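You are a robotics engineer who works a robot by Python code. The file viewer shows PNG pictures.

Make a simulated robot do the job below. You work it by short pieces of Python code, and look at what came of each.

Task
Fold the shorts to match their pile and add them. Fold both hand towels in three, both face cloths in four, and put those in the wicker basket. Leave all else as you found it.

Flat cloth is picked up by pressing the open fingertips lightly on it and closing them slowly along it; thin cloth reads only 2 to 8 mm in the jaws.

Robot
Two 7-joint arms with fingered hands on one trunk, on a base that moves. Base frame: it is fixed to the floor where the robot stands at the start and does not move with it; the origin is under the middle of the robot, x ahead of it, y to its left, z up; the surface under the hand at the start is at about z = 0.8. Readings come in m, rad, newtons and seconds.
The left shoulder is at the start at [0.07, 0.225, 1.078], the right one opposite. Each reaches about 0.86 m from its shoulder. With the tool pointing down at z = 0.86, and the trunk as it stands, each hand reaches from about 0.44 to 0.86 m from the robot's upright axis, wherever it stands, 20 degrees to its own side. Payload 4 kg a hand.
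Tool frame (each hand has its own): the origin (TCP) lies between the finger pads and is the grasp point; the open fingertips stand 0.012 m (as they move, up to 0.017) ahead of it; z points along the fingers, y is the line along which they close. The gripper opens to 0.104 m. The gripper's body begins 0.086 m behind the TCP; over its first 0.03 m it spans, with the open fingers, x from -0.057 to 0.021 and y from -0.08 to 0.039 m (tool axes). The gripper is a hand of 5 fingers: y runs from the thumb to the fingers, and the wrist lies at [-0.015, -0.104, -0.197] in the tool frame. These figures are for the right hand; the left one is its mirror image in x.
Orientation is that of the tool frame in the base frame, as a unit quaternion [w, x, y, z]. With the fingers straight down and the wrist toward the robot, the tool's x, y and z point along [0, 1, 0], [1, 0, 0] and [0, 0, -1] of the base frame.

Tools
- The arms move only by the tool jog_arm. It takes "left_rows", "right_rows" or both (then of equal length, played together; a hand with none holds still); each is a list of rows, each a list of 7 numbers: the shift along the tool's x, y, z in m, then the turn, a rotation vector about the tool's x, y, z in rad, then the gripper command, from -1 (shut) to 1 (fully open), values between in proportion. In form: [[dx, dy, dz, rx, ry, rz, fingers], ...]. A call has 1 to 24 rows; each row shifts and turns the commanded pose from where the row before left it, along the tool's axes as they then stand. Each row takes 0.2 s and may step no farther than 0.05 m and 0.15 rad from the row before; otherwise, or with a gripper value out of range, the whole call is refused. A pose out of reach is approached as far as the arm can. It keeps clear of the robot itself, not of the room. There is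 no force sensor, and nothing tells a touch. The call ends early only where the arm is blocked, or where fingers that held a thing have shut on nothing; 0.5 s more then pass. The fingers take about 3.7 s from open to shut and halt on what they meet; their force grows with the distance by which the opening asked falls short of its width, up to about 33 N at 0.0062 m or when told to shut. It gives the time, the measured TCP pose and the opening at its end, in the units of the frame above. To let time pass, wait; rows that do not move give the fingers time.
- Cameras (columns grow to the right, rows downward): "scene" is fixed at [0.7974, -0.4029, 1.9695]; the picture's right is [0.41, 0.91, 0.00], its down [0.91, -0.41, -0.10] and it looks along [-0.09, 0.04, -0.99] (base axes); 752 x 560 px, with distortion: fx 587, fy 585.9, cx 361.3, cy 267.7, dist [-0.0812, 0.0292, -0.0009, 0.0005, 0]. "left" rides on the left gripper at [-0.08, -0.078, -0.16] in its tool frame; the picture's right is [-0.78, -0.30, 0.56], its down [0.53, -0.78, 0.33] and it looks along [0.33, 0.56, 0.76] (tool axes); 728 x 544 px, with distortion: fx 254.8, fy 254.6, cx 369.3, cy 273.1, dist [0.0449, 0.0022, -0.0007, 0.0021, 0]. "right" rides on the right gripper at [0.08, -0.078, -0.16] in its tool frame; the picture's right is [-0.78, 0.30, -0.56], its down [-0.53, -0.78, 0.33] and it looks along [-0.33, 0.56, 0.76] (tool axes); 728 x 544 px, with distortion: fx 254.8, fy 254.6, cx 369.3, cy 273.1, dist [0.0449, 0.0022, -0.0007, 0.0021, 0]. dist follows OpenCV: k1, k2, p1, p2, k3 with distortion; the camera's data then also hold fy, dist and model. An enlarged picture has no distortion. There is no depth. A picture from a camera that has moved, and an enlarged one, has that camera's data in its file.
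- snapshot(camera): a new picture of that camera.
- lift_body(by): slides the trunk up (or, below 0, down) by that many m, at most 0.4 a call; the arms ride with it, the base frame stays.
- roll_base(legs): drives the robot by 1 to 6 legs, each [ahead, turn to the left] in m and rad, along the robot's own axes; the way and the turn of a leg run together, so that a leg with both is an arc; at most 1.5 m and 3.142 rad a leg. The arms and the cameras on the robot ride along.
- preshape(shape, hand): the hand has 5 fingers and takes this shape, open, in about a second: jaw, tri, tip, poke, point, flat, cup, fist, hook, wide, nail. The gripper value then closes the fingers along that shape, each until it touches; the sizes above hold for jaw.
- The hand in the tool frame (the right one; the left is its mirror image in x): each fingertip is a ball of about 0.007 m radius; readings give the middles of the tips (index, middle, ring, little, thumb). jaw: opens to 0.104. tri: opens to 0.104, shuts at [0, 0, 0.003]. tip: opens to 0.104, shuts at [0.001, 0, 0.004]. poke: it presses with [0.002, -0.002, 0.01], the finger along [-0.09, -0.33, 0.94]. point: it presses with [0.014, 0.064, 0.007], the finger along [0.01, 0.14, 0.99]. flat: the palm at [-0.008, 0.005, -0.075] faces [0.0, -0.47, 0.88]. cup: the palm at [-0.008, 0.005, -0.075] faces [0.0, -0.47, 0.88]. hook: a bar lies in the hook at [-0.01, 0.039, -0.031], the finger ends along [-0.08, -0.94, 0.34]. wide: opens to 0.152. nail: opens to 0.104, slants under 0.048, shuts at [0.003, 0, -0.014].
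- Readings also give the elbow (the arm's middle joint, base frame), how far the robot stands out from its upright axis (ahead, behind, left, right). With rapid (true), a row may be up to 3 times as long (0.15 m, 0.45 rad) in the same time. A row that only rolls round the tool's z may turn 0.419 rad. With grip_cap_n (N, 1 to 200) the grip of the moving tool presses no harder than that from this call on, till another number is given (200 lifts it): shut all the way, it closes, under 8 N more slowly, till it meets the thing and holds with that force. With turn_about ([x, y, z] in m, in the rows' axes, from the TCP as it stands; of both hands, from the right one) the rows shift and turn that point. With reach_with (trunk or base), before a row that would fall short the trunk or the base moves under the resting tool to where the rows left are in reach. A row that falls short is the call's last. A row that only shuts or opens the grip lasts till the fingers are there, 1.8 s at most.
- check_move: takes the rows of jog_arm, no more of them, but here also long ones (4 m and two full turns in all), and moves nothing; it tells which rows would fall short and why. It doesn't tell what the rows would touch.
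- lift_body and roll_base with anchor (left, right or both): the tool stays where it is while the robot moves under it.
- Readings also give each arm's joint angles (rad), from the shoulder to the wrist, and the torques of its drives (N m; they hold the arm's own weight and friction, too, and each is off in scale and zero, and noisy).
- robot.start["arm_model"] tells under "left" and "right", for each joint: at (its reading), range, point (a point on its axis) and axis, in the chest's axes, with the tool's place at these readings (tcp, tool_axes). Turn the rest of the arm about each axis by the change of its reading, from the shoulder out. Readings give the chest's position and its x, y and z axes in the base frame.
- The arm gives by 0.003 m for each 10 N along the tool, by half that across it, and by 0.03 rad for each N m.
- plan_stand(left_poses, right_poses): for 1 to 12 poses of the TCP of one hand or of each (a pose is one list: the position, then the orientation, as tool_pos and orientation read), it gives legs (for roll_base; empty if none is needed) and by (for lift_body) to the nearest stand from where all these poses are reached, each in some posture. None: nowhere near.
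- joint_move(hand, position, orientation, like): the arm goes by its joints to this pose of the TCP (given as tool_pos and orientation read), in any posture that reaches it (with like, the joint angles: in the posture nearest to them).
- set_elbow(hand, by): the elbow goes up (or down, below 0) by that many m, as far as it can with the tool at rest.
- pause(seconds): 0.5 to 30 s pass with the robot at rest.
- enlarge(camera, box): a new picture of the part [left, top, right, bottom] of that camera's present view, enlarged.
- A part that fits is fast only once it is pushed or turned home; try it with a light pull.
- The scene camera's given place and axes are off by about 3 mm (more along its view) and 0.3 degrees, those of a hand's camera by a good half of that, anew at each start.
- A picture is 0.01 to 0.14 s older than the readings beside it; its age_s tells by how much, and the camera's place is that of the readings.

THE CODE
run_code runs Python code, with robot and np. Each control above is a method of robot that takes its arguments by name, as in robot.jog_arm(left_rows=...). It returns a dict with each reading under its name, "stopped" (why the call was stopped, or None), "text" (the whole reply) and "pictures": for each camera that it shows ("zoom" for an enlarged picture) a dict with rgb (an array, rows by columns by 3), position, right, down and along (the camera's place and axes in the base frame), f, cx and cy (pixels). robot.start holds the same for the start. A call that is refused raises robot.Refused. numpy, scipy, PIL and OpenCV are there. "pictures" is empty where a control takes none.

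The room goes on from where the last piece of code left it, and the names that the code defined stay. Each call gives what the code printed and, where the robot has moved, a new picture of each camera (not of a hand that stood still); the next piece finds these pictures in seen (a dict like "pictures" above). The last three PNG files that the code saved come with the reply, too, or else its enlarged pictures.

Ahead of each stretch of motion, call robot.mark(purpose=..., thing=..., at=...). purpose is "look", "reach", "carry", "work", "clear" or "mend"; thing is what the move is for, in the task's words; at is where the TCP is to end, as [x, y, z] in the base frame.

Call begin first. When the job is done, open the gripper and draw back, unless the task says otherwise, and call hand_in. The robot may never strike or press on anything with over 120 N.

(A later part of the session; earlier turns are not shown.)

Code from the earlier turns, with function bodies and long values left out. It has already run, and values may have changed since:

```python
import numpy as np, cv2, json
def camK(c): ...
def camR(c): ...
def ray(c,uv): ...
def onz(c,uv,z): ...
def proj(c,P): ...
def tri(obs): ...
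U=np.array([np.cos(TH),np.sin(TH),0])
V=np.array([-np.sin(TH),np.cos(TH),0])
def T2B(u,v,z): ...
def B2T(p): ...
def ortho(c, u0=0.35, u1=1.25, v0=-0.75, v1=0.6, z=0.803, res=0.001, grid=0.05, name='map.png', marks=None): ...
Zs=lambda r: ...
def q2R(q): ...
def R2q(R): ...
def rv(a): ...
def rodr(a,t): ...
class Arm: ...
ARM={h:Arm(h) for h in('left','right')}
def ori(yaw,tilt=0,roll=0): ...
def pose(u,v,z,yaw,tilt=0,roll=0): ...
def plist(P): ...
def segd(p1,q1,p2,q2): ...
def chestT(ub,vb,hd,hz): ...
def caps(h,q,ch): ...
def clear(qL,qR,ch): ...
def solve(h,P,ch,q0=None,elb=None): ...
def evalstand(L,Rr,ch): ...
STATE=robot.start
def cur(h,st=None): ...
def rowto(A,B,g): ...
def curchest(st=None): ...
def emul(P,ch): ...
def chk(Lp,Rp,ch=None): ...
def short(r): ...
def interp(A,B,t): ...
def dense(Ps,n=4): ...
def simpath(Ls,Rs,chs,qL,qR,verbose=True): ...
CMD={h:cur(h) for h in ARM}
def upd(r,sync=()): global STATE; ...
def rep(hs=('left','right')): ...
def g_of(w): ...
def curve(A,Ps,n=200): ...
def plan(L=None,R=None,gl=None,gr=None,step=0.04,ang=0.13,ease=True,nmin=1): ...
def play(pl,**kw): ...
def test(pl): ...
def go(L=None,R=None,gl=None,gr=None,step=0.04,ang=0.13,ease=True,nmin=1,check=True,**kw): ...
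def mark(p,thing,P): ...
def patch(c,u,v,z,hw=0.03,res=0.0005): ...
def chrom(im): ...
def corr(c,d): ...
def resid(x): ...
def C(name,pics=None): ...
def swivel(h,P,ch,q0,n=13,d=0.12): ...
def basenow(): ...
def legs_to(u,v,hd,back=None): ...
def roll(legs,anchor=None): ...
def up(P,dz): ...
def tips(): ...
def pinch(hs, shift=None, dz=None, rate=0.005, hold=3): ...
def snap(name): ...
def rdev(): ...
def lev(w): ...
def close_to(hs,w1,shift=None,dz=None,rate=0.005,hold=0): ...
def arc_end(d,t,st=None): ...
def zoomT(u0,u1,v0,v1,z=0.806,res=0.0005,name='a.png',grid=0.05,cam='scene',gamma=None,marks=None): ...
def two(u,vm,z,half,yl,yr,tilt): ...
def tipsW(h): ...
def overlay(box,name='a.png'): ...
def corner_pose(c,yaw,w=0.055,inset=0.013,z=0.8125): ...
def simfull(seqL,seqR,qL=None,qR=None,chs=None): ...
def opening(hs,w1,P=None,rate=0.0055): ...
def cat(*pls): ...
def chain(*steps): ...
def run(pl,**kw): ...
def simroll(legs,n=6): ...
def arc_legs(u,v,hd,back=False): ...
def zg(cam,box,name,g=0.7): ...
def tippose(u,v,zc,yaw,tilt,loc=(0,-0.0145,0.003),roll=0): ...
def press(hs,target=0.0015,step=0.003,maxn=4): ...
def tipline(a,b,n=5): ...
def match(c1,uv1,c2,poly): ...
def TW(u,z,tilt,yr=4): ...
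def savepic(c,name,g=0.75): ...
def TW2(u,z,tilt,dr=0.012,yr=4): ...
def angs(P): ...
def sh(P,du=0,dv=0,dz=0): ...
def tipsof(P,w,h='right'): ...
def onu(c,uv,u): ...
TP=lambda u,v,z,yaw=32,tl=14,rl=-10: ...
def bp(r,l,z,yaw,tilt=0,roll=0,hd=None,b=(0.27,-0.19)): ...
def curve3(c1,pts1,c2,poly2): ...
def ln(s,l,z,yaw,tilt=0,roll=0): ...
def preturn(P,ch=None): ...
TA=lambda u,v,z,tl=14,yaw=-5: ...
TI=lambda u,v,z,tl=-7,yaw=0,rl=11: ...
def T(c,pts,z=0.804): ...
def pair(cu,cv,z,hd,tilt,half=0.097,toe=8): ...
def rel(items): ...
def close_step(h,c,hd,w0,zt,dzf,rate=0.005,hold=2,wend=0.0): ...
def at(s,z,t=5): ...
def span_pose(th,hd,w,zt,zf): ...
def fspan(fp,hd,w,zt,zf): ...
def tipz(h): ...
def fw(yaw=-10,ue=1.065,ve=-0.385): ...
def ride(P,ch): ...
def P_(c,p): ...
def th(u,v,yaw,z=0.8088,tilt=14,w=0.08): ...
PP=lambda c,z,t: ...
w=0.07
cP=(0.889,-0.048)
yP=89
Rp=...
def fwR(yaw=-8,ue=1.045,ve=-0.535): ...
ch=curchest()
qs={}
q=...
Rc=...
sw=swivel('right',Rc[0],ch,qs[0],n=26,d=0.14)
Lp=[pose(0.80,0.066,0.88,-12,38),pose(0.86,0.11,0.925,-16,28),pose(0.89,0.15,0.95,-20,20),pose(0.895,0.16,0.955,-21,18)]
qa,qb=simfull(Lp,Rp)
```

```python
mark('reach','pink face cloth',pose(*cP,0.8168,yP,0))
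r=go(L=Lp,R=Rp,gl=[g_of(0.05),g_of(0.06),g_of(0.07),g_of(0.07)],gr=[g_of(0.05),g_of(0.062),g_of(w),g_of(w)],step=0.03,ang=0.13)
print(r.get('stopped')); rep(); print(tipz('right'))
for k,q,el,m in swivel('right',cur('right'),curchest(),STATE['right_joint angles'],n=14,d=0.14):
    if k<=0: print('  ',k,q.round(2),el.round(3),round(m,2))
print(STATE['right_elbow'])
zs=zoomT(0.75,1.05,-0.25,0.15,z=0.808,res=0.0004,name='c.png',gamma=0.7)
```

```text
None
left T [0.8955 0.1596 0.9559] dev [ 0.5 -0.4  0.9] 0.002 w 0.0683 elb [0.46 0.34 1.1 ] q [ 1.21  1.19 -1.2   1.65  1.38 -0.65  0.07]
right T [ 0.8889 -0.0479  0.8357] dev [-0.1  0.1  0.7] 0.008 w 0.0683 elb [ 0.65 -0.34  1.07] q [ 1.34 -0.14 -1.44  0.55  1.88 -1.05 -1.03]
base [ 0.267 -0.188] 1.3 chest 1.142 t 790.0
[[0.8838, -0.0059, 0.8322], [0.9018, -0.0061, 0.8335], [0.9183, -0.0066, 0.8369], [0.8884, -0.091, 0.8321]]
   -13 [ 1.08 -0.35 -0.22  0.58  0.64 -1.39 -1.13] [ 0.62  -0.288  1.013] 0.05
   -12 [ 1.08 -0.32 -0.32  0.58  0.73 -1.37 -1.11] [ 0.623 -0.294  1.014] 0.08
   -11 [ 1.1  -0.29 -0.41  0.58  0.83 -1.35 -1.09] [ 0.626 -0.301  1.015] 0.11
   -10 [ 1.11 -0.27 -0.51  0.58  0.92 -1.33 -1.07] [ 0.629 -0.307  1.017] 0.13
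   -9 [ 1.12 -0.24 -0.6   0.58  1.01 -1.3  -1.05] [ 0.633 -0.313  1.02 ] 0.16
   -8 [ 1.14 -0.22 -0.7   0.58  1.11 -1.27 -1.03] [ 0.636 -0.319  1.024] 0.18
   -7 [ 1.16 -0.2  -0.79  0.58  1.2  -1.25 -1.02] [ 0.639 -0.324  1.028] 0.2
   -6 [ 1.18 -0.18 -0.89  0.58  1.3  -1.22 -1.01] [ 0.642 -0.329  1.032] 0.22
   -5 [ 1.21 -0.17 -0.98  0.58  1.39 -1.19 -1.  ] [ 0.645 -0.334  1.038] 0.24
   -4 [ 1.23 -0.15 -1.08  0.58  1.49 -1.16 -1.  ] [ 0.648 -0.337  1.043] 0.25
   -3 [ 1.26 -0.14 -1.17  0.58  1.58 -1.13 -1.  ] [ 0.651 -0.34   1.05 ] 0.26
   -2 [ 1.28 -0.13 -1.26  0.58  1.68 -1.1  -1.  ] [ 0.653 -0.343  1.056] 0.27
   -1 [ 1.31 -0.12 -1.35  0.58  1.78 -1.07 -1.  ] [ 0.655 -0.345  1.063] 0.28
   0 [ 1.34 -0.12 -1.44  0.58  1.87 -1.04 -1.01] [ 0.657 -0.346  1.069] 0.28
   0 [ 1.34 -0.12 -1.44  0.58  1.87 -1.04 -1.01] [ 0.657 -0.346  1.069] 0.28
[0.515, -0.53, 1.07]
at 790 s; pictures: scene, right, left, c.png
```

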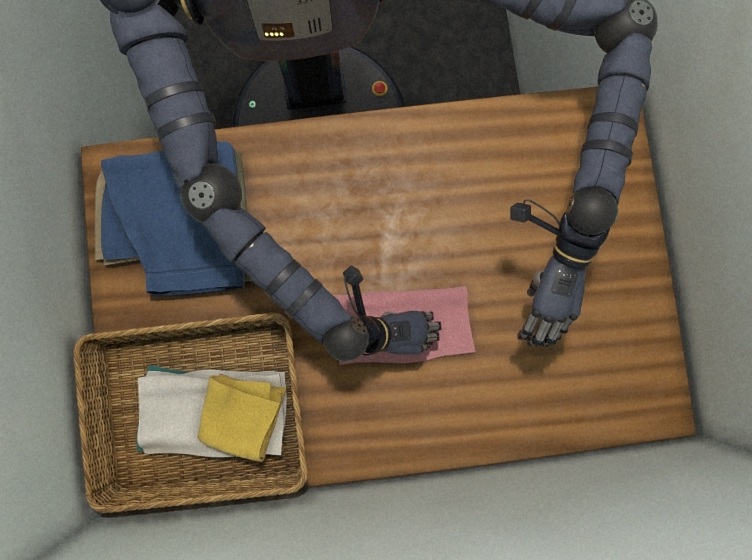

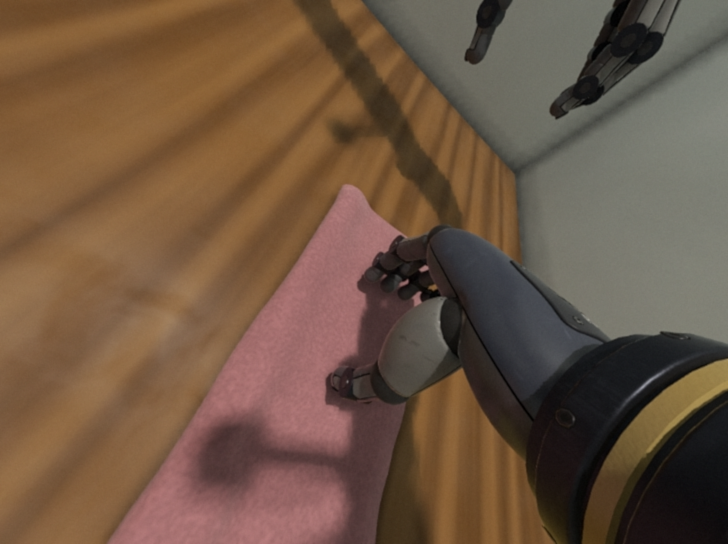

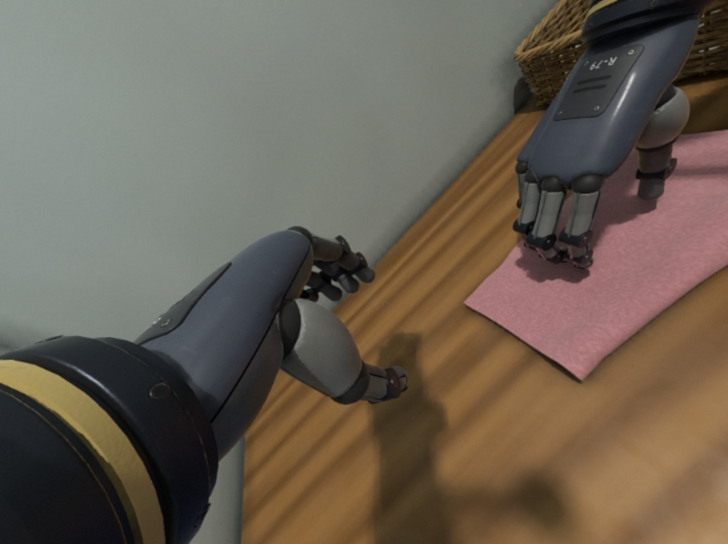

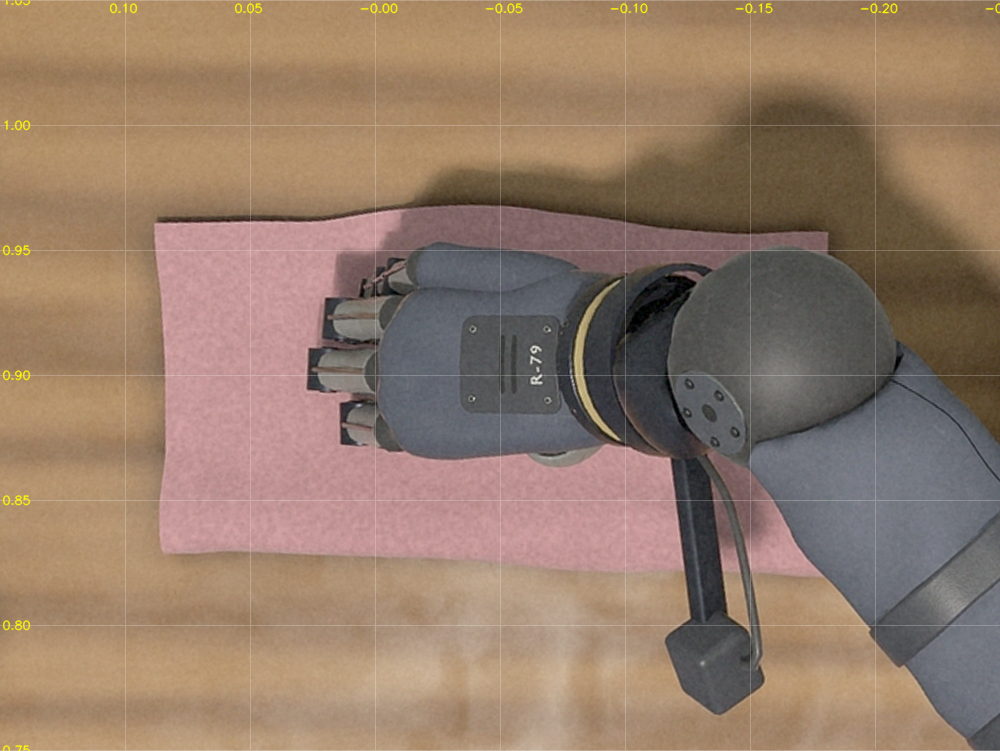

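```python
r=upd(robot.set_elbow(hand='right',by=-0.047)); rep(('right',))
r=go(R=[pose(*cP,0.8165,yP,lev(w)-0.5)],step=0.012)
print(press(['right'],0.0013)); print(tipz('right')); rep(('right',))
```

```text
right T [ 0.8891 -0.0477  0.8356] dev [0.1 0.3 0.6] 0.008 w 0.0683 elb [ 0.64 -0.32  1.03] q [ 1.17 -0.24 -0.73  0.53  1.15 -1.26 -1.06]
base [ 0.267 -0.188] 1.3 chest 1.142 t 791.4
{'right': np.float64(0.0022)}
[[0.884, -0.0064, 0.8149], [0.9012, -0.0076, 0.8152], [0.9185, -0.0067, 0.8195], [0.8892, -0.0914, 0.8155]]
right T [ 0.8895 -0.0482  0.8187] dev [ 0.5 -0.2  2.2] 0.004 w 0.0683 elb [ 0.64 -0.31  1.03] q [ 1.17 -0.26 -0.74  0.46  1.15 -1.23 -1.1 ]
base [ 0.267 -0.188] 1.3 chest 1.142 t 792.5
at 792 s; pictures: scene, right
```

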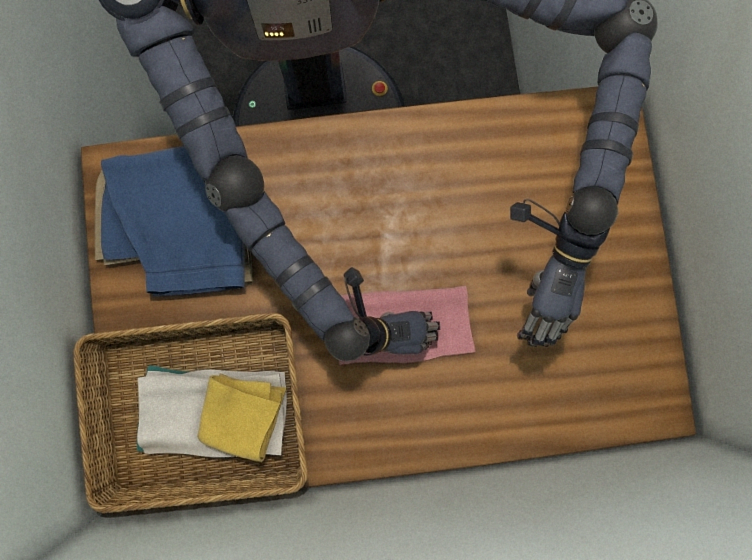

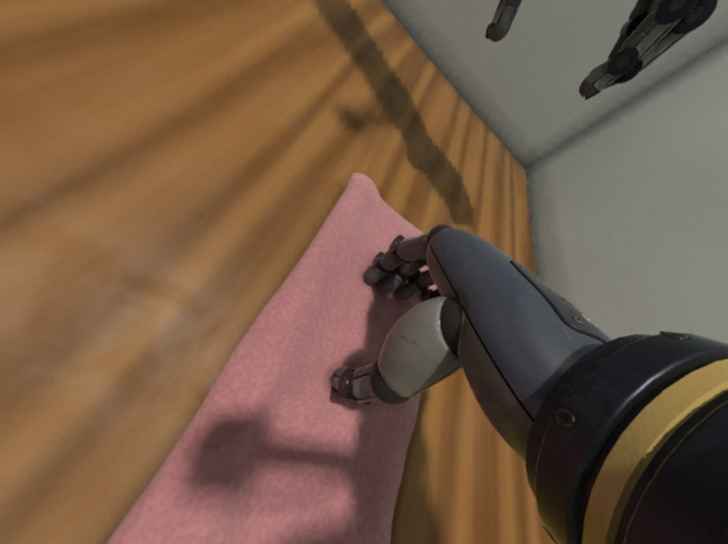

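```python
Pp2=pose(*cP,0.8164,yP,lev(w)+0.3)
mark('work','pink face cloth',Pp2)
r=go(R=[Pp2],step=0.012,grip_cap_n=12)
print(tipz('right'))
r=close_to(['right'],0,hold=3)
print(r.get('stopped')); print(tipz('right')); print(STATE['right_fingertips']); rep(('right',))
zr=zg('right',[150,180,460,460],'a.png')
zs=zoomT(0.75,1.05,-0.25,0.15,z=0.808,res=0.0004,name='c.png',gamma=0.7)
zl=zg('left',[460,130,728,400],'b.png',0.7)
```

```text
[[0.8842, -0.0061, 0.8151], [0.9, -0.0061, 0.816], [0.9187, -0.0065, 0.8197], [0.8894, -0.0911, 0.8145]]
None
[[0.8839, -0.0319, 0.817], [0.9002, -0.0299, 0.8167], [0.9172, -0.0349, 0.8182], [0.8883, -0.0579, 0.8173]]
[[0.0055, 0.0161, 0.0023], [-0.0108, 0.0183, 0.0028], [-0.0279, 0.0137, 0.0009], [-0.043, 0.0147, -0.0121], [0.0007, -0.0097, 0.0001]]
right T [ 0.8891 -0.0482  0.8181] dev [ 0.1 -0.2  1.7] 0.004 w 0.0221 elb [ 0.65 -0.34  1.04] q [ 1.24 -0.15 -1.2   0.52  1.68 -1.08 -1.09]
base [ 0.267 -0.188] 1.3 chest 1.142 t 796.8
at 797 s; pictures: scene, right, a.png, c.png, b.png
```

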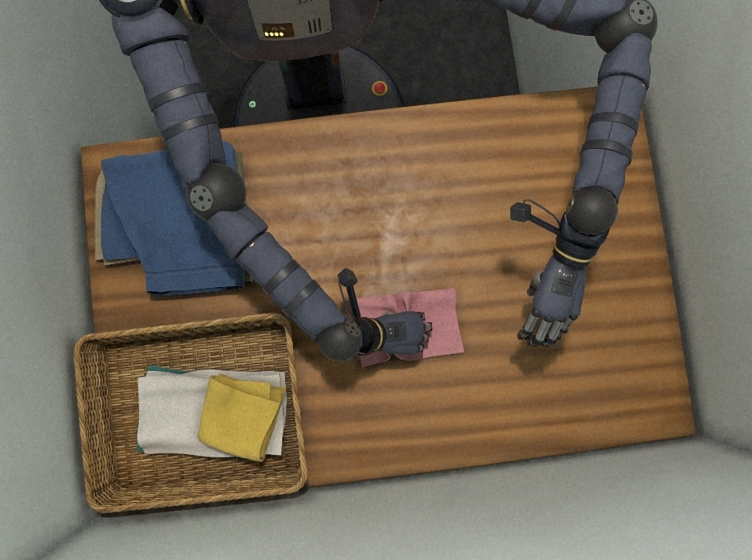

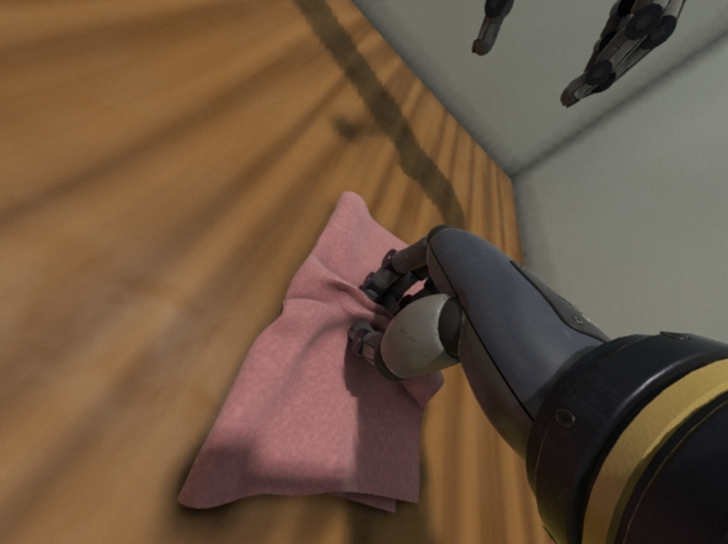

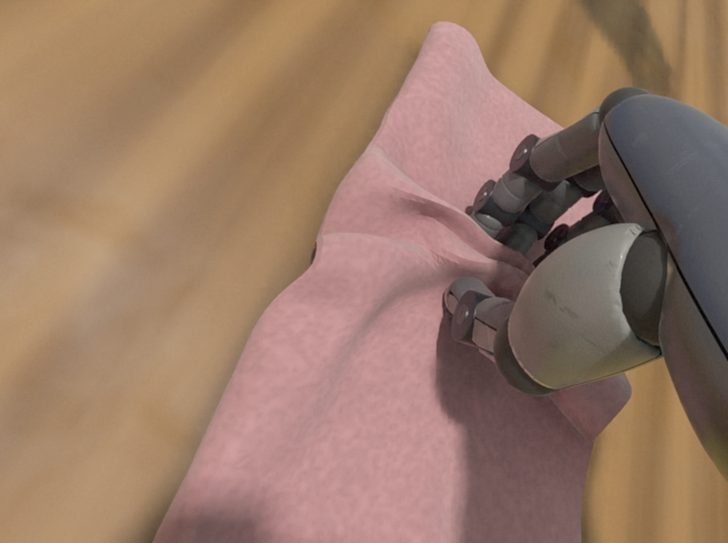

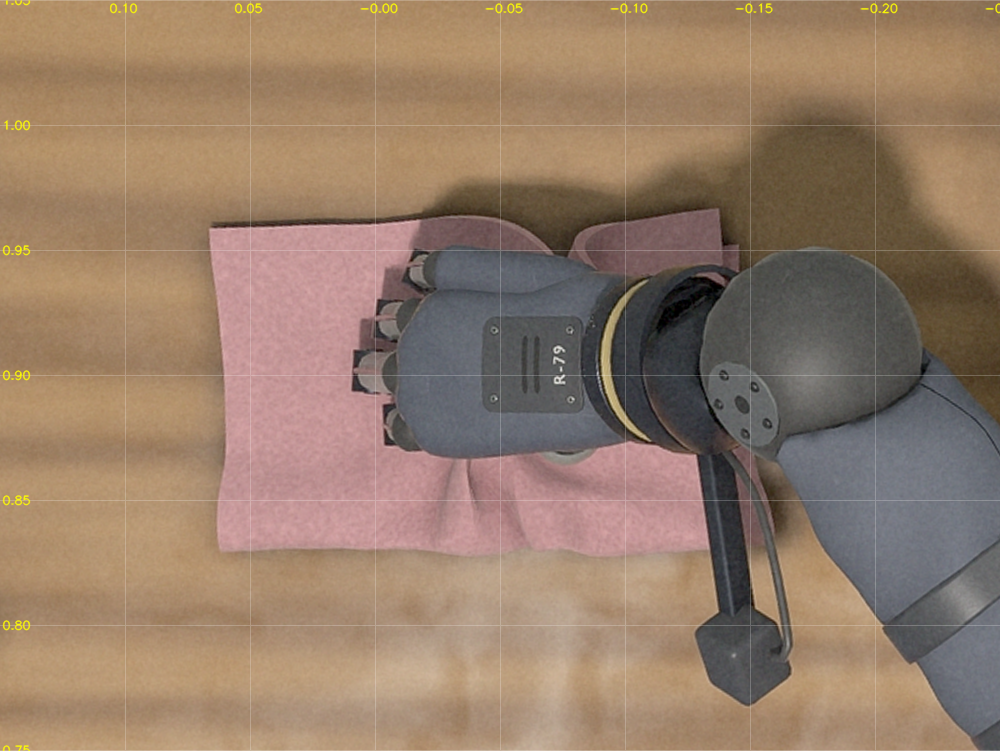

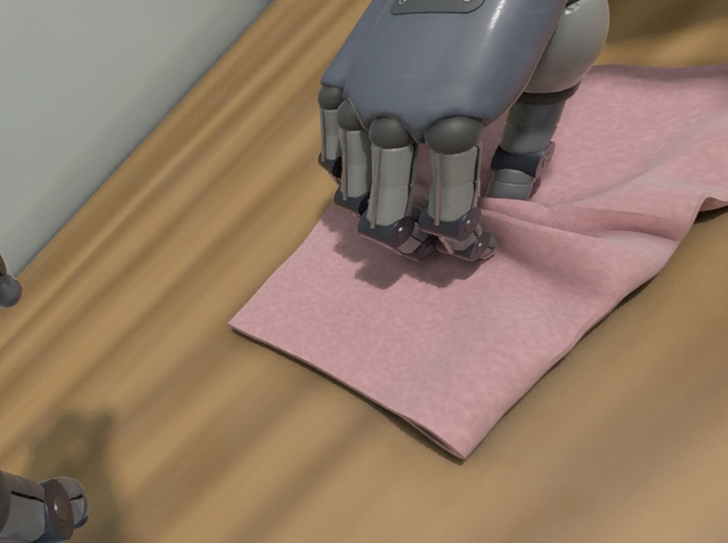

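```python
Lf=[pose(*cP,0.85,yP,3),pose(cP[0],cP[1]-0.01,0.92,87,4),pose(cP[0]+0.003,cP[1]-0.04,0.975,78,6)]
mark('work','pink face cloth',Lf[-1])
r=go(R=Lf,step=0.022)
print(r.get('stopped')); print(STATE['right_fingertips']); rep(('right',))
zr=zg('right',[170,180,480,460],'a.png')
zs=zoomT(0.78,1.02,-0.25,0.08,z=0.9,res=0.0004,name='c.png',gamma=0.7)
zl=zg('left',[480,0,728,260],'b.png',0.7)
```

```text
None
[[0.0055, 0.0161, 0.0023], [-0.0107, 0.0166, 0.0029], [-0.0275, 0.0131, -0.0007], [-0.043, 0.0147, -0.0121], [-0.0015, -0.0096, -0.0002]]
right T [ 0.8922 -0.0883  0.9758] dev [ 0.2 -0.3  0.8] 0.004 w 0.0209 elb [ 0.67 -0.44  1.13] q [ 1.52  0.16 -1.42  1.03  1.84 -1.01 -0.57]
base [ 0.267 -0.188] 1.3 chest 1.143 t 799.1
at 800 s; pictures: scene, right, a.png, c.png, b.png
```

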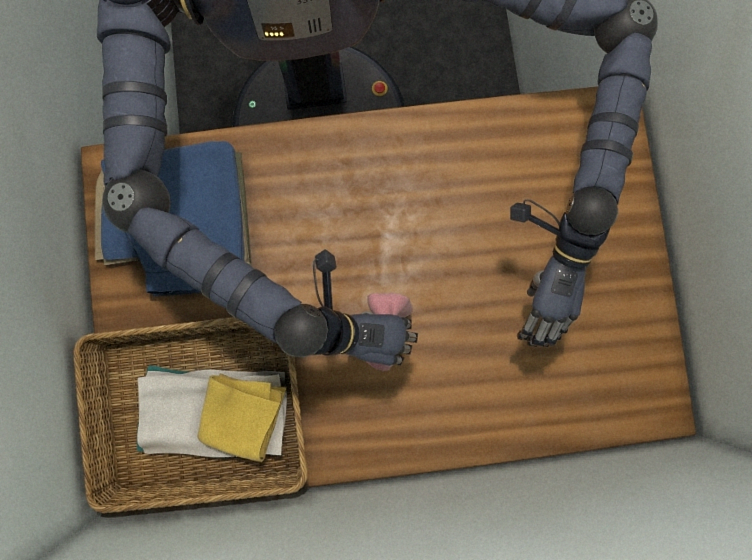

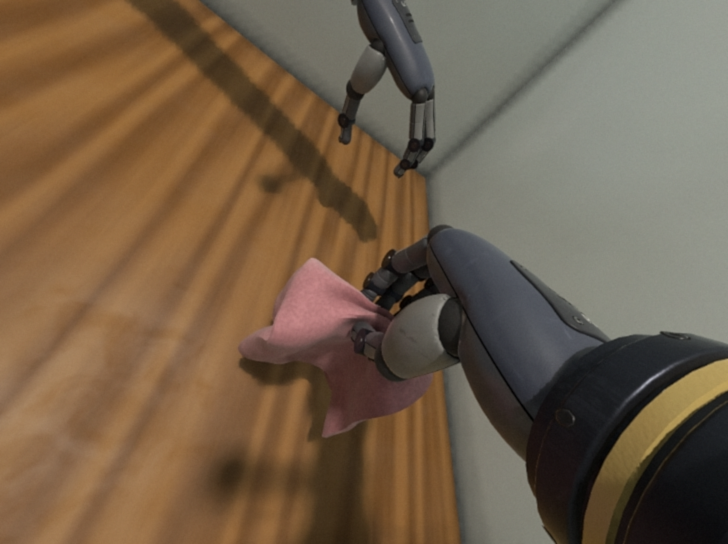

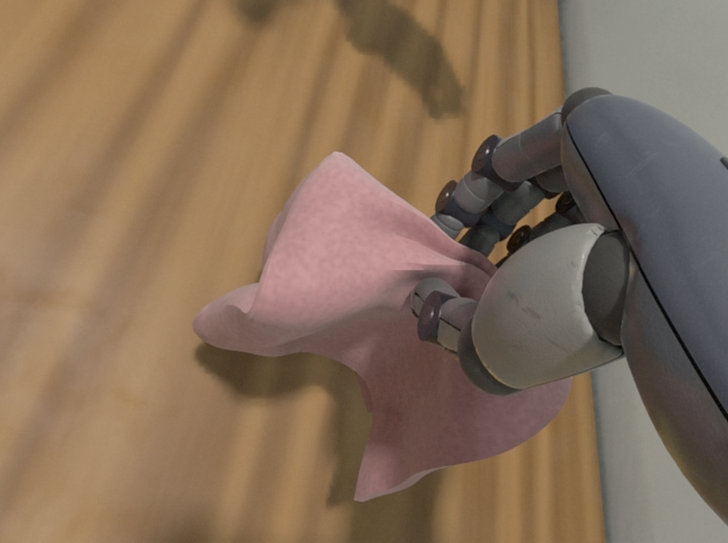

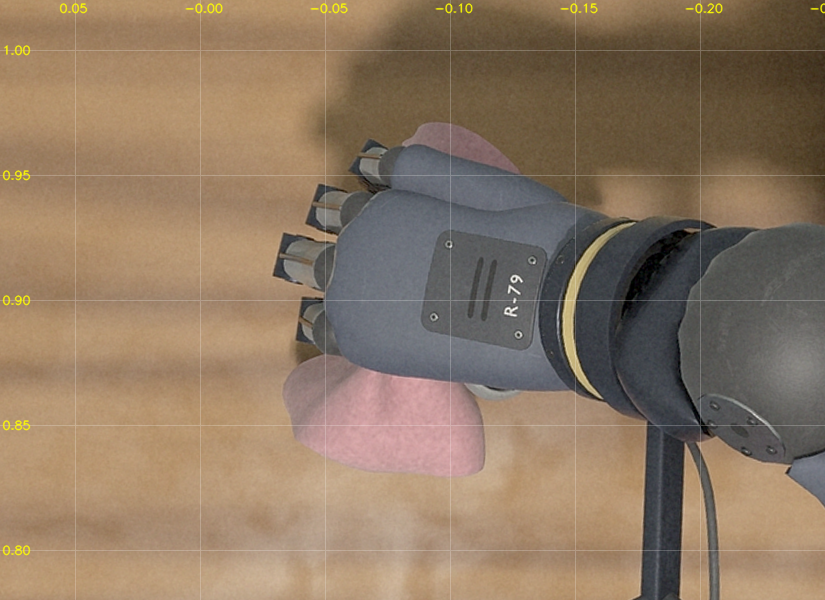

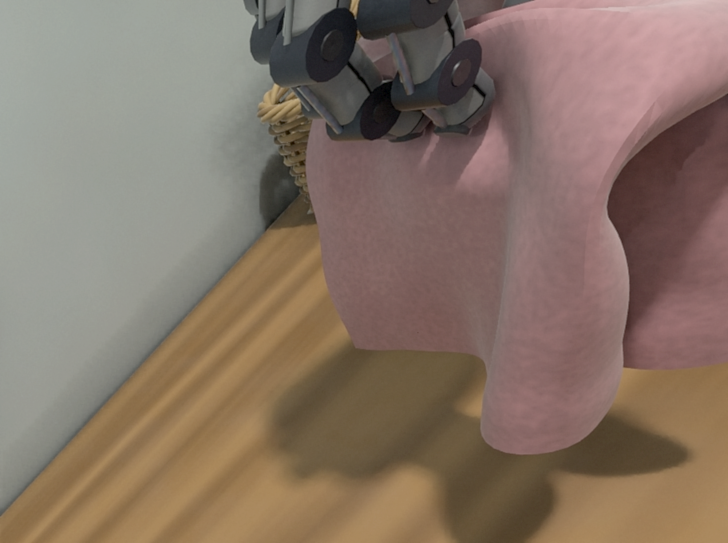

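```python
Pn=cur('right'); t0=Pn[0]
hx=U*np.sin(np.radians(78))-V*np.cos(np.radians(78)); hy=U*np.cos(np.radians(78))+V*np.sin(np.radians(78))
def hf(p): d=p-t0; return (round(d@hy,3),round(d@hx,3),round(d[2],3))   # fwd, right, up
for nm,a in [('tube tip',(520,452)),('tube tip r',(590,430)),('gutter',(485,360)),('open corner',(357,348)),('near bottom',(680,368))]:
    o,d=ray(zl,a); print(nm,[hf(o+d*(z-o[2])/d[2]) for z in (0.84,0.855,0.87,0.885,0.90)])
for nm,a in [('near tube',(195,330)),('near open',(356,501)),('near inner',(371,411)),('top far',(337,152)),('top near',(250,315))]:
    o,d=ray(zr,a); print(nm,[hf(o+d*(z-o[2])/d[2]) for z in (0.85,0.87,0.89,0.92,0.95)])
zs2=zg('scene',[355,280,425,380],'a.png',0.6)
zl2=zg('left',[600,0,728,200],'b.png',0.6)
```

```text
tube tip [(np.float64(0.027), np.float64(-0.025), np.float64(-0.136)), (np.float64(0.037), np.float64(-0.035), np.float64(-0.121)), (np.float64(0.046), np.float64(-0.045), np.float64(-0.106)), (np.float64(0.056), np.float64(-0.055), np.float64(-0.091)), (np.float64(0.065), np.float64(-0.064), np.float64(-0.076))]
tube tip r [(np.float64(0.009), np.float64(-0.035), np.float64(-0.136)), (np.float64(0.02), np.float64(-0.044), np.float64(-0.121)), (np.float64(0.03), np.float64(-0.053), np.float64(-0.106)), (np.float64(0.041), np.float64(-0.062), np.float64(-0.091)), (np.float64(0.052), np.float64(-0.071), np.float64(-0.076))]
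gutter [(np.float64(-0.009), np.float64(0.024), np.float64(-0.136)), (np.float64(0.002), np.float64(0.011), np.float64(-0.121)), (np.float64(0.014), np.float64(-0.001), np.float64(-0.106)), (np.float64(0.026), np.float64(-0.014), np.float64(-0.091)), (np.float64(0.038), np.float64(-0.027), np.float64(-0.076))]
open corner [(np.float64(0.002), np.float64(0.085), np.float64(-0.136)), (np.float64(0.014), np.float64(0.069), np.float64(-0.121)), (np.float64(0.025), np.float64(0.052), np.float64(-0.106)), (np.float64(0.036), np.float64(0.036), np.float64(-0.091)), (np.float64(0.047), np.float64(0.019), np.float64(-0.076))]
near bottom [(np.float64(-0.026), np.float64(-0.035), np.float64(-0.136)), (np.float64(-0.013), np.float64(-0.044), np.float64(-0.121)), (np.float64(-0.0), np.float64(-0.053), np.float64(-0.106)), (np.float64(0.013), np.float64(-0.062), np.float64(-0.091)), (np.float64(0.025), np.float64(-0.071), np.float64(-0.076))]
near tube [(np.float64(-0.021), np.float64(-0.055), np.float64(-0.126)), (np.float64(-0.026), np.float64(-0.057), np.float64(-0.106)), (np.float64(-0.032), np.float64(-0.059), np.float64(-0.086)), (np.float64(-0.039), np.float64(-0.062), np.float64(-0.056)), (np.float64(-0.047), np.float64(-0.064), np.float64(-0.026))]
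near open [(np.float64(-0.062), np.float64(0.057), np.float64(-0.126)), (np.float64(-0.065), np.float64(0.047), np.float64(-0.106)), (np.float64(-0.067), np.float64(0.037), np.float64(-0.086)), (np.float64(-0.07), np.float64(0.022), np.float64(-0.056)), (np.float64(-0.074), np.float64(0.007), np.float64(-0.026))]
near inner [(np.float64(-0.02), np.float64(0.049), np.float64(-0.126)), (np.float64(-0.026), np.float64(0.04), np.float64(-0.106)), (np.float64(-0.031), np.float64(0.03), np.float64(-0.086)), (np.float64(-0.039), np.float64(0.016), np.float64(-0.056)), (np.float64(-0.047), np.float64(0.002), np.float64(-0.026))]
top far [(np.float64(0.12), np.float64(-0.036), np.float64(-0.126)), (np.float64(0.104), np.float64(-0.039), np.float64(-0.106)), (np.float64(0.089), np.float64(-0.043), np.float64(-0.086)), (np.float64(0.066), np.float64(-0.047), np.float64(-0.056)), (np.float64(0.042), np.float64(-0.052), np.float64(-0.026))]
top near [(np.float64(-0.003), np.float64(-0.035), np.float64(-0.126)), (np.float64(-0.009), np.float64(-0.039), np.float64(-0.106)), (np.float64(-0.016), np.float64(-0.042), np.float64(-0.086)), (np.float64(-0.026), np.float64(-0.047), np.float64(-0.056)), (np.float64(-0.036), np.float64(-0.051), np.float64(-0.026))]
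at 800 s; pictures: a.png, b.png
```

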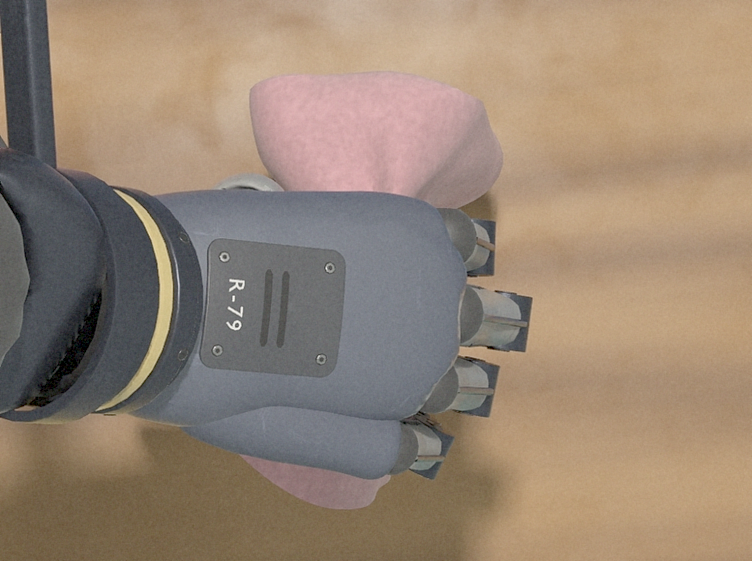

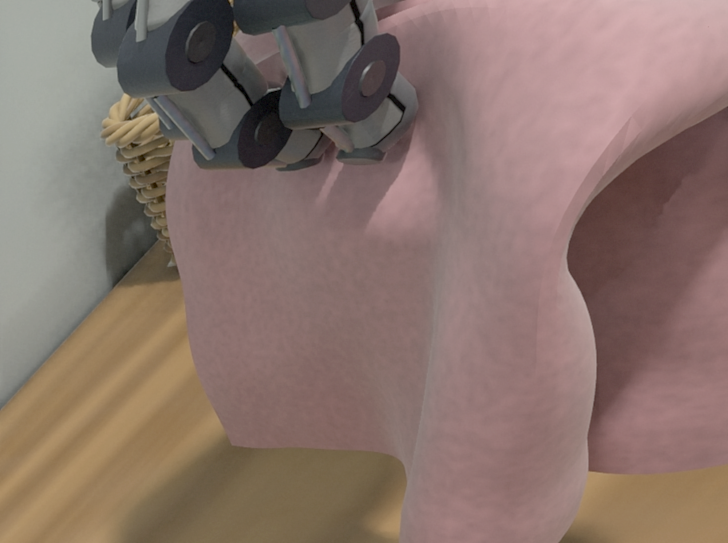

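```python
ch=chestT(0.267,-0.188,1.3,1.223)
def fwR2():
    return [pose(0.905,-0.45,1.045,-6,6),pose(0.897,-0.49,1.0,-10,3),pose(0.908,-0.495,0.96,-10,2),pose(0.955,-0.508,0.94,-10,2),pose(1.008,-0.524,0.922,-11,5),pose(1.032,-0.531,0.898,-12,9),pose(1.043,-0.534,0.877,-12,11)]
M1=pose(0.905,-0.22,1.055,35,7); M2=pose(0.91,-0.34,1.055,10,7)
qL=np.array(STATE['left_joint angles']);qR=np.array(STATE['right_joint angles'])
Lr=ride(CMD['left'],ch)
qa,qb=simpath([Lr]*2,[ride(CMD['right'],ch),M1],[ch]*2,qL,qR)
sw=swivel('right',M1,ch,qb,n=22,d=0.14)
for k,q,el,m in sw:
    if k<=0 and k%2==0: print('  ',k,q.round(2),el.round(3),round(m,2))
Rc=[M1,M2]+fwR2()
for kk in (-14,-16):
    q0=[x for x in sw if x[0]==kk][0][1]
    _=simpath([Lr]*len(Rc),Rc,[ch]*len(Rc),qa,q0);print()
```

```text
0 err 0.0 arm/wall/body [0.18 0.12 0.29] eL [0.46 0.34 1.18] eR [ 0.67 -0.44  1.21] [ 1.2  1.2 -1.2  1.7  1.4 -0.7  0.1] [ 1.5  0.2 -1.4  1.   1.8 -1.  -0.6]
1 err 0.0 arm/wall/body [0.21 0.08 0.3 ] eL [0.46 0.34 1.18] eR [ 0.63 -0.56  1.25] [ 1.2  1.2 -1.2  1.7  1.4 -0.7  0.1] [ 1.7  0.6 -1.7  1.6  1.3 -0.8  0.6]
   -20 [ 0.82 -0.26 -0.02  1.58  0.15 -1.71 -0.37] [ 0.587 -0.321  1.021] 0.14
   -18 [ 0.84 -0.13 -0.16  1.58  0.29 -1.68 -0.23] [ 0.596 -0.361  1.018] 0.28
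   -16 [ 0.87  0.   -0.3   1.58  0.44 -1.63 -0.1 ] [ 0.605 -0.401  1.024] 0.38
   -14 [ 0.91  0.13 -0.44  1.58  0.58 -1.56  0.03] [ 0.614 -0.44   1.037] 0.45
   -12 [ 0.98  0.25 -0.6   1.58  0.7  -1.48  0.14] [ 0.621 -0.475  1.058] 0.53
   -10 [ 1.07  0.35 -0.76  1.58  0.82 -1.38  0.25] [ 0.627 -0.505  1.084] 0.63
   -8 [ 1.17  0.43 -0.94  1.58  0.92 -1.28  0.33] [ 0.631 -0.529  1.115] 0.73
   -6 [ 1.29  0.5  -1.12  1.58  1.02 -1.17  0.41] [ 0.634 -0.546  1.149] 0.84
   -4 [ 1.42  0.54 -1.31  1.58  1.11 -1.06  0.48] [ 0.636 -0.558  1.184] 0.93
   -2 [ 1.55  0.56 -1.5   1.58  1.19 -0.95  0.54] [ 0.636 -0.563  1.219] 0.93
   0 [ 1.69  0.56 -1.69  1.58  1.27 -0.83  0.59] [ 0.634 -0.562  1.255] 0.87
   0 [ 1.69  0.56 -1.69  1.58  1.27 -0.83  0.59] [ 0.634 -0.562  1.255] 0.87
0 err 0.0 arm/wall/body [0.29 0.12 0.24] eL [0.46 0.34 1.18] eR [ 0.61 -0.44  1.04] [ 1.2  1.2 -1.2  1.7  1.4 -0.7  0.1] [ 0.9  0.1 -0.4  1.6  0.6 -1.6  0. ]
1 err 0.0 arm/wall/body [0.31 0.12 0.24] eL [0.46 0.34 1.18] eR [ 0.59 -0.49  1.02] [ 1.2  1.2 -1.2  1.7  1.4 -0.7  0.1] [ 0.8  0.3 -0.3  1.7  0.4 -1.7  0.3]
2 err 0.0 arm/wall/body [0.34 0.11 0.25] eL [0.46 0.34 1.18] eR [ 0.57 -0.53  1.02] [ 1.2  1.2 -1.2  1.7  1.4 -0.7  0.1] [ 0.8  0.4 -0.2  1.8  0.3 -1.7  0.4]
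3 err 0.0 arm/wall/body [0.34 0.09 0.25] eL [0.46 0.34 1.18] eR [ 0.54 -0.55  1.  ] [ 1.2  1.2 -1.2  1.7  1.4 -0.7  0.1] [ 0.7  0.5 -0.2  1.7  0.3 -1.6  0.4]
4 err 0.0 arm/wall/body [0.34 0.09 0.24] eL [0.46 0.34 1.18] eR [ 0.54 -0.55  0.99] [ 1.2  1.2 -1.2  1.7  1.4 -0.7  0.1] [ 0.6  0.5 -0.2  1.6  0.3 -1.5  0.4]
5 err 0.0 arm/wall/body [0.34 0.1  0.25] eL [0.46 0.34 1.18] eR [ 0.56 -0.54  1.01] [ 1.2  1.2 -1.2  1.7  1.4 -0.7  0.1] [ 0.7  0.4 -0.2  1.4  0.3 -1.4  0.3]
6 err 0.0 arm/wall/body [0.34 0.11 0.26] eL [0.46 0.34 1.18] eR [ 0.59 -0.52  1.03] [ 1.2  1.2 -1.2  1.7  1.4 -0.7  0.1] [ 0.8  0.4 -0.2  1.1  0.3 -1.2  0.3]
7 err 0.0 arm/wall/body [0.34 0.11 0.26] eL [0.46 0.34 1.18] eR [ 0.59 -0.51  1.03] [ 1.2  1.2 -1.2  1.7  1.4 -0.7  0.1] [ 0.8  0.3 -0.2  1.   0.2 -1.   0.3]
8 err 0.0 arm/wall/body [0.34 0.11 0.26] eL [0.46 0.34 1.18] eR [ 0.59 -0.51  1.03] [ 1.2  1.2 -1.2  1.7  1.4 -0.7  0.1] [ 0.9  0.3 -0.2  0.9  0.2 -0.9  0.3]

0 err 0.0 arm/wall/body [0.29 0.12 0.21] eL [0.46 0.34 1.18] eR [ 0.61 -0.4   1.02] [ 1.2  1.2 -1.2  1.7  1.4 -0.7  0.1] [ 0.9  0.  -0.3  1.6  0.4 -1.6 -0.1]
1 err 0.0 arm/wall/body [0.31 0.12 0.21] eL [0.46 0.34 1.18] eR [ 0.59 -0.45  1.01] [ 1.2  1.2 -1.2  1.7  1.4 -0.7  0.1] [ 0.8  0.1 -0.2  1.7  0.2 -1.7  0.1]
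2 err 0.0 arm/wall/body [0.34 0.12 0.22] eL [0.46 0.34 1.18] eR [ 0.57 -0.49  1.  ] [ 1.2  1.2 -1.2  1.7  1.4 -0.7  0.1] [ 0.7  0.3 -0.1  1.8  0.2 -1.7  0.2]
3 err 0.0 arm/wall/body [0.34 0.12 0.22] eL [0.46 0.34 1.18] eR [ 0.55 -0.5   0.98] [ 1.2  1.2 -1.2  1.7  1.4 -0.7  0.1] [ 0.7  0.3 -0.   1.7  0.2 -1.7  0.2]
4 err 0.0 arm/wall/body [0.34 0.12 0.22] eL [0.46 0.34 1.18] eR [ 0.54 -0.5   0.98] [ 1.2  1.2 -1.2  1.7  1.4 -0.7  0.1] [ 0.6  0.3 -0.   1.6  0.2 -1.6  0.2]
5 err 0.0 arm/wall/body [0.34 0.12 0.22] eL [0.46 0.34 1.18] eR [ 0.56 -0.5   1.  ] [ 1.2  1.2 -1.2  1.7  1.4 -0.7  0.1] [ 0.7  0.3 -0.   1.4  0.2 -1.4  0.2]
6 err 0.0 arm/wall/body [0.34 0.11 0.23] eL [0.46 0.34 1.18] eR [ 0.59 -0.49  1.02] [ 1.2  1.2 -1.2  1.7  1.4 -0.7  0.1] [ 0.8  0.3 -0.1  1.1  0.1 -1.2  0.1]
7 err 0.0 arm/wall/body [0.34 0.11 0.25] eL [0.46 0.34 1.18] eR [ 0.59 -0.49  1.02] [ 1.2  1.2 -1.2  1.7  1.4 -0.7  0.1] [ 0.8  0.3 -0.1  1.   0.1 -1.   0.1]
8 err 0.0 arm/wall/body [0.34 0.11 0.25] eL [0.46 0.34 1.18] eR [ 0.6  -0.49  1.02] [ 1.2  1.2 -1.2  1.7  1.4 -0.7  0.1] [ 0.8  0.3 -0.1  0.9  0.1 -0.9  0.1]
at 800 s; pictures: none, as the robot has not moved
```

```python
F=fwR2()
mark('carry','pink face cloth',F[-1])
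r=upd(robot.lift_body(by=0.08),ARM)
r=go(R=[M1],step=0.035,ang=0.12)
rep(('right',))
dz=1.035-STATE['right_elbow'][2]; print(dz)
r=upd(robot.set_elbow(hand='right',by=round(dz,3))); rep()
print(STATE['right_fingertips'])
print(chk(None,[M2]+F[:3])['text'])
zr=zg('right',[170,180,480,460],'a.png')
zs=zoomT(0.78,1.02,-0.36,-0.1,z=1.0,res=0.0004,name='c.png',gamma=0.7)
zl=zg('left',[480,0,728,260],'b.png',0.7)
```

```text
right T [ 0.9042 -0.2206  1.0559] dev [-0.8 -0.6  0.9] 0.009 w 0.0196 elb [ 0.63 -0.56  1.25] q [ 1.66  0.55 -1.64  1.58  1.25 -0.86  0.59]
base [ 0.267 -0.188] 1.3 chest 1.222 t 804.2
-0.2100000000000002
left T [0.8954 0.1602 1.0361] dev [-0.3  0.3  1.2] 0.003 w 0.0683 elb [0.46 0.34 1.18] q [ 1.2   1.19 -1.19  1.65  1.38 -0.66  0.07]
right T [ 0.9041 -0.22    1.0555] dev [-0.9 -0.   0.5] 0.007 w 0.0196 elb [ 0.61 -0.44  1.04] q [ 0.93  0.13 -0.46  1.57  0.59 -1.56  0.05]
base [ 0.267 -0.188] 1.3 chest 1.222 t 806.5
[[0.0068, 0.0141, 0.0035], [-0.0107, 0.0166, 0.0029], [-0.0275, 0.0131, -0.0007], [-0.0428, 0.0138, -0.0127], [-0.0029, -0.0093, 0.0005]]
every row is in reach
right fingertips at the last pose, as now bent (base frame): [[0.723, -0.756, 0.958], [0.718, -0.772, 0.958], [0.706, -0.785, 0.961], [0.7, -0.799, 0.973], [0.699, -0.753, 0.96]]
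at 807 s; pictures: scene, right, left, a.png, c.png, b.png
```

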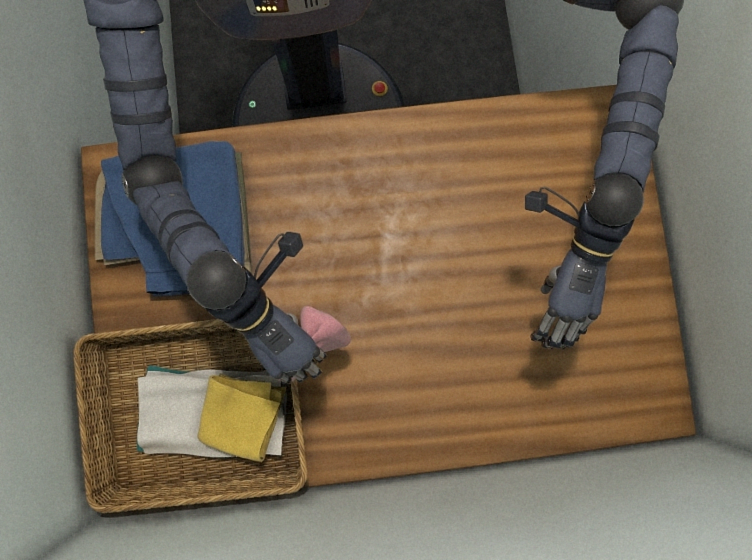

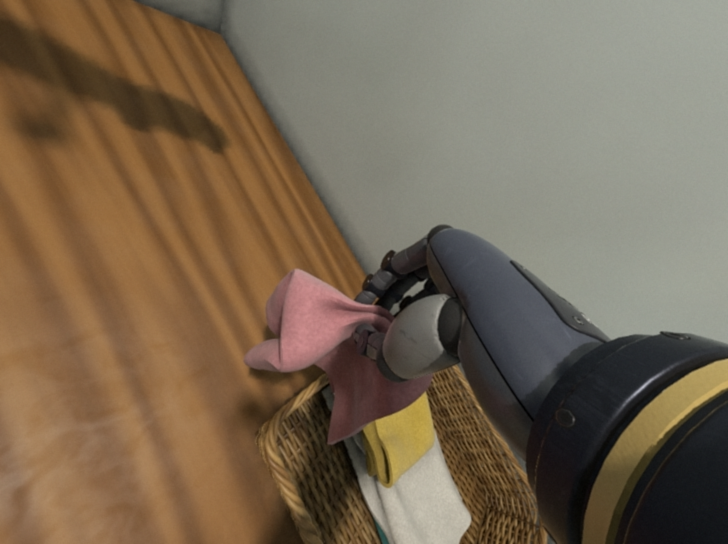

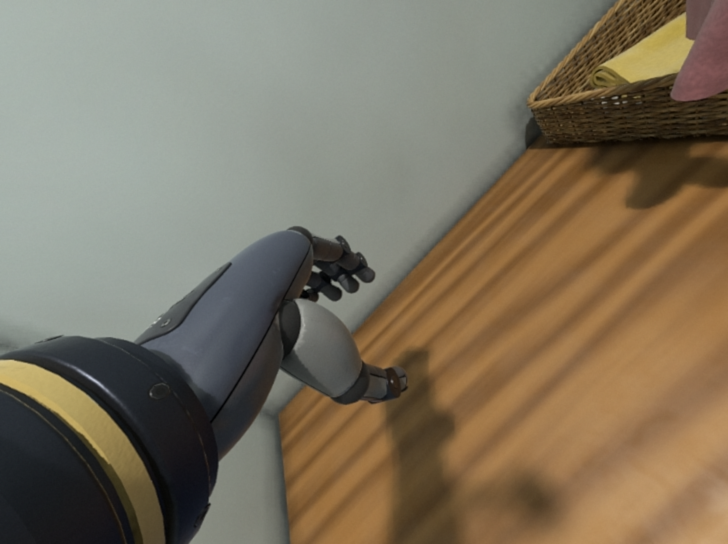

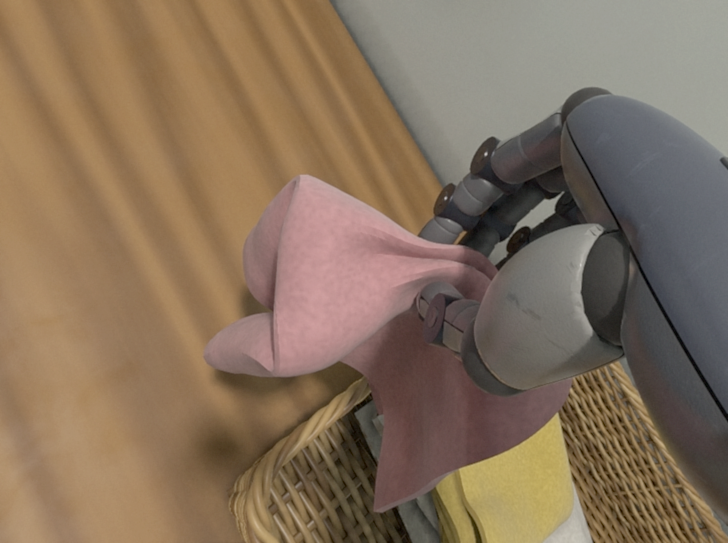

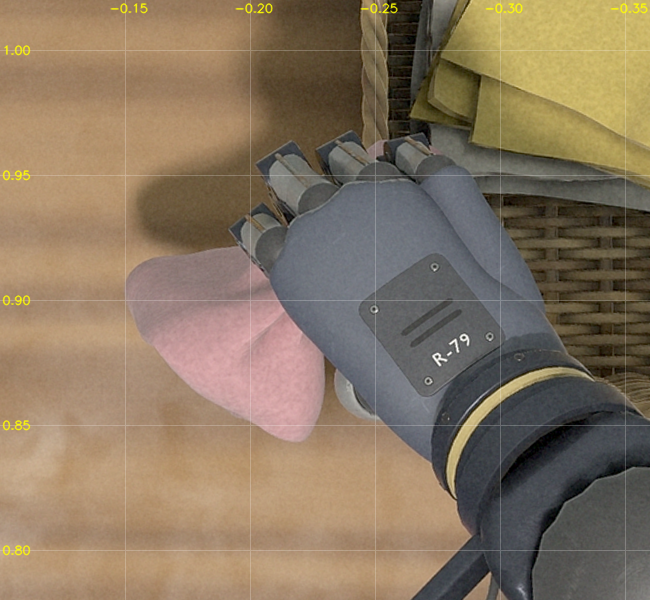

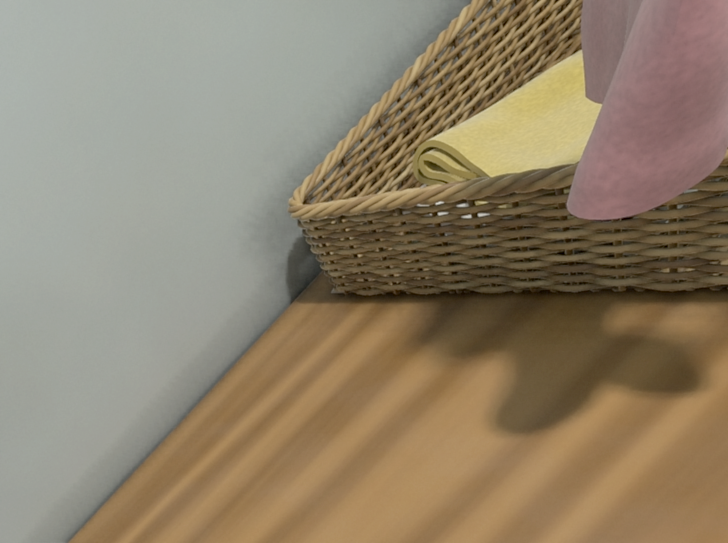

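```python
r=go(R=[M2,F[0]],step=0.035,ang=0.12)
print(r.get('stopped')); rep(('right',)); print(STATE['right_fingertips'])
zr=zg('right',[170,180,480,460],'a.png')
zs=zoomT(0.8,1.1,-0.6,-0.3,z=0.98,res=0.0004,name='c.png',gamma=0.7)
```

```text
None
right T [ 0.9029 -0.4509  1.0453] dev [-2.1 -0.9  0.3] 0.003 w 0.0129 elb [ 0.57 -0.55  1.03] q [ 0.79  0.47 -0.29  1.76  0.38 -1.68  0.43]
base [ 0.267 -0.188] 1.3 chest 1.222 t 809.2
[[0.0062, 0.0118, 0.0045], [-0.011, 0.0159, 0.004], [-0.0279, 0.0119, 0.0009], [-0.0426, 0.0117, -0.012], [-0.0039, -0.0093, 0.001]]
at 810 s; pictures: scene, right, a.png, c.png
```

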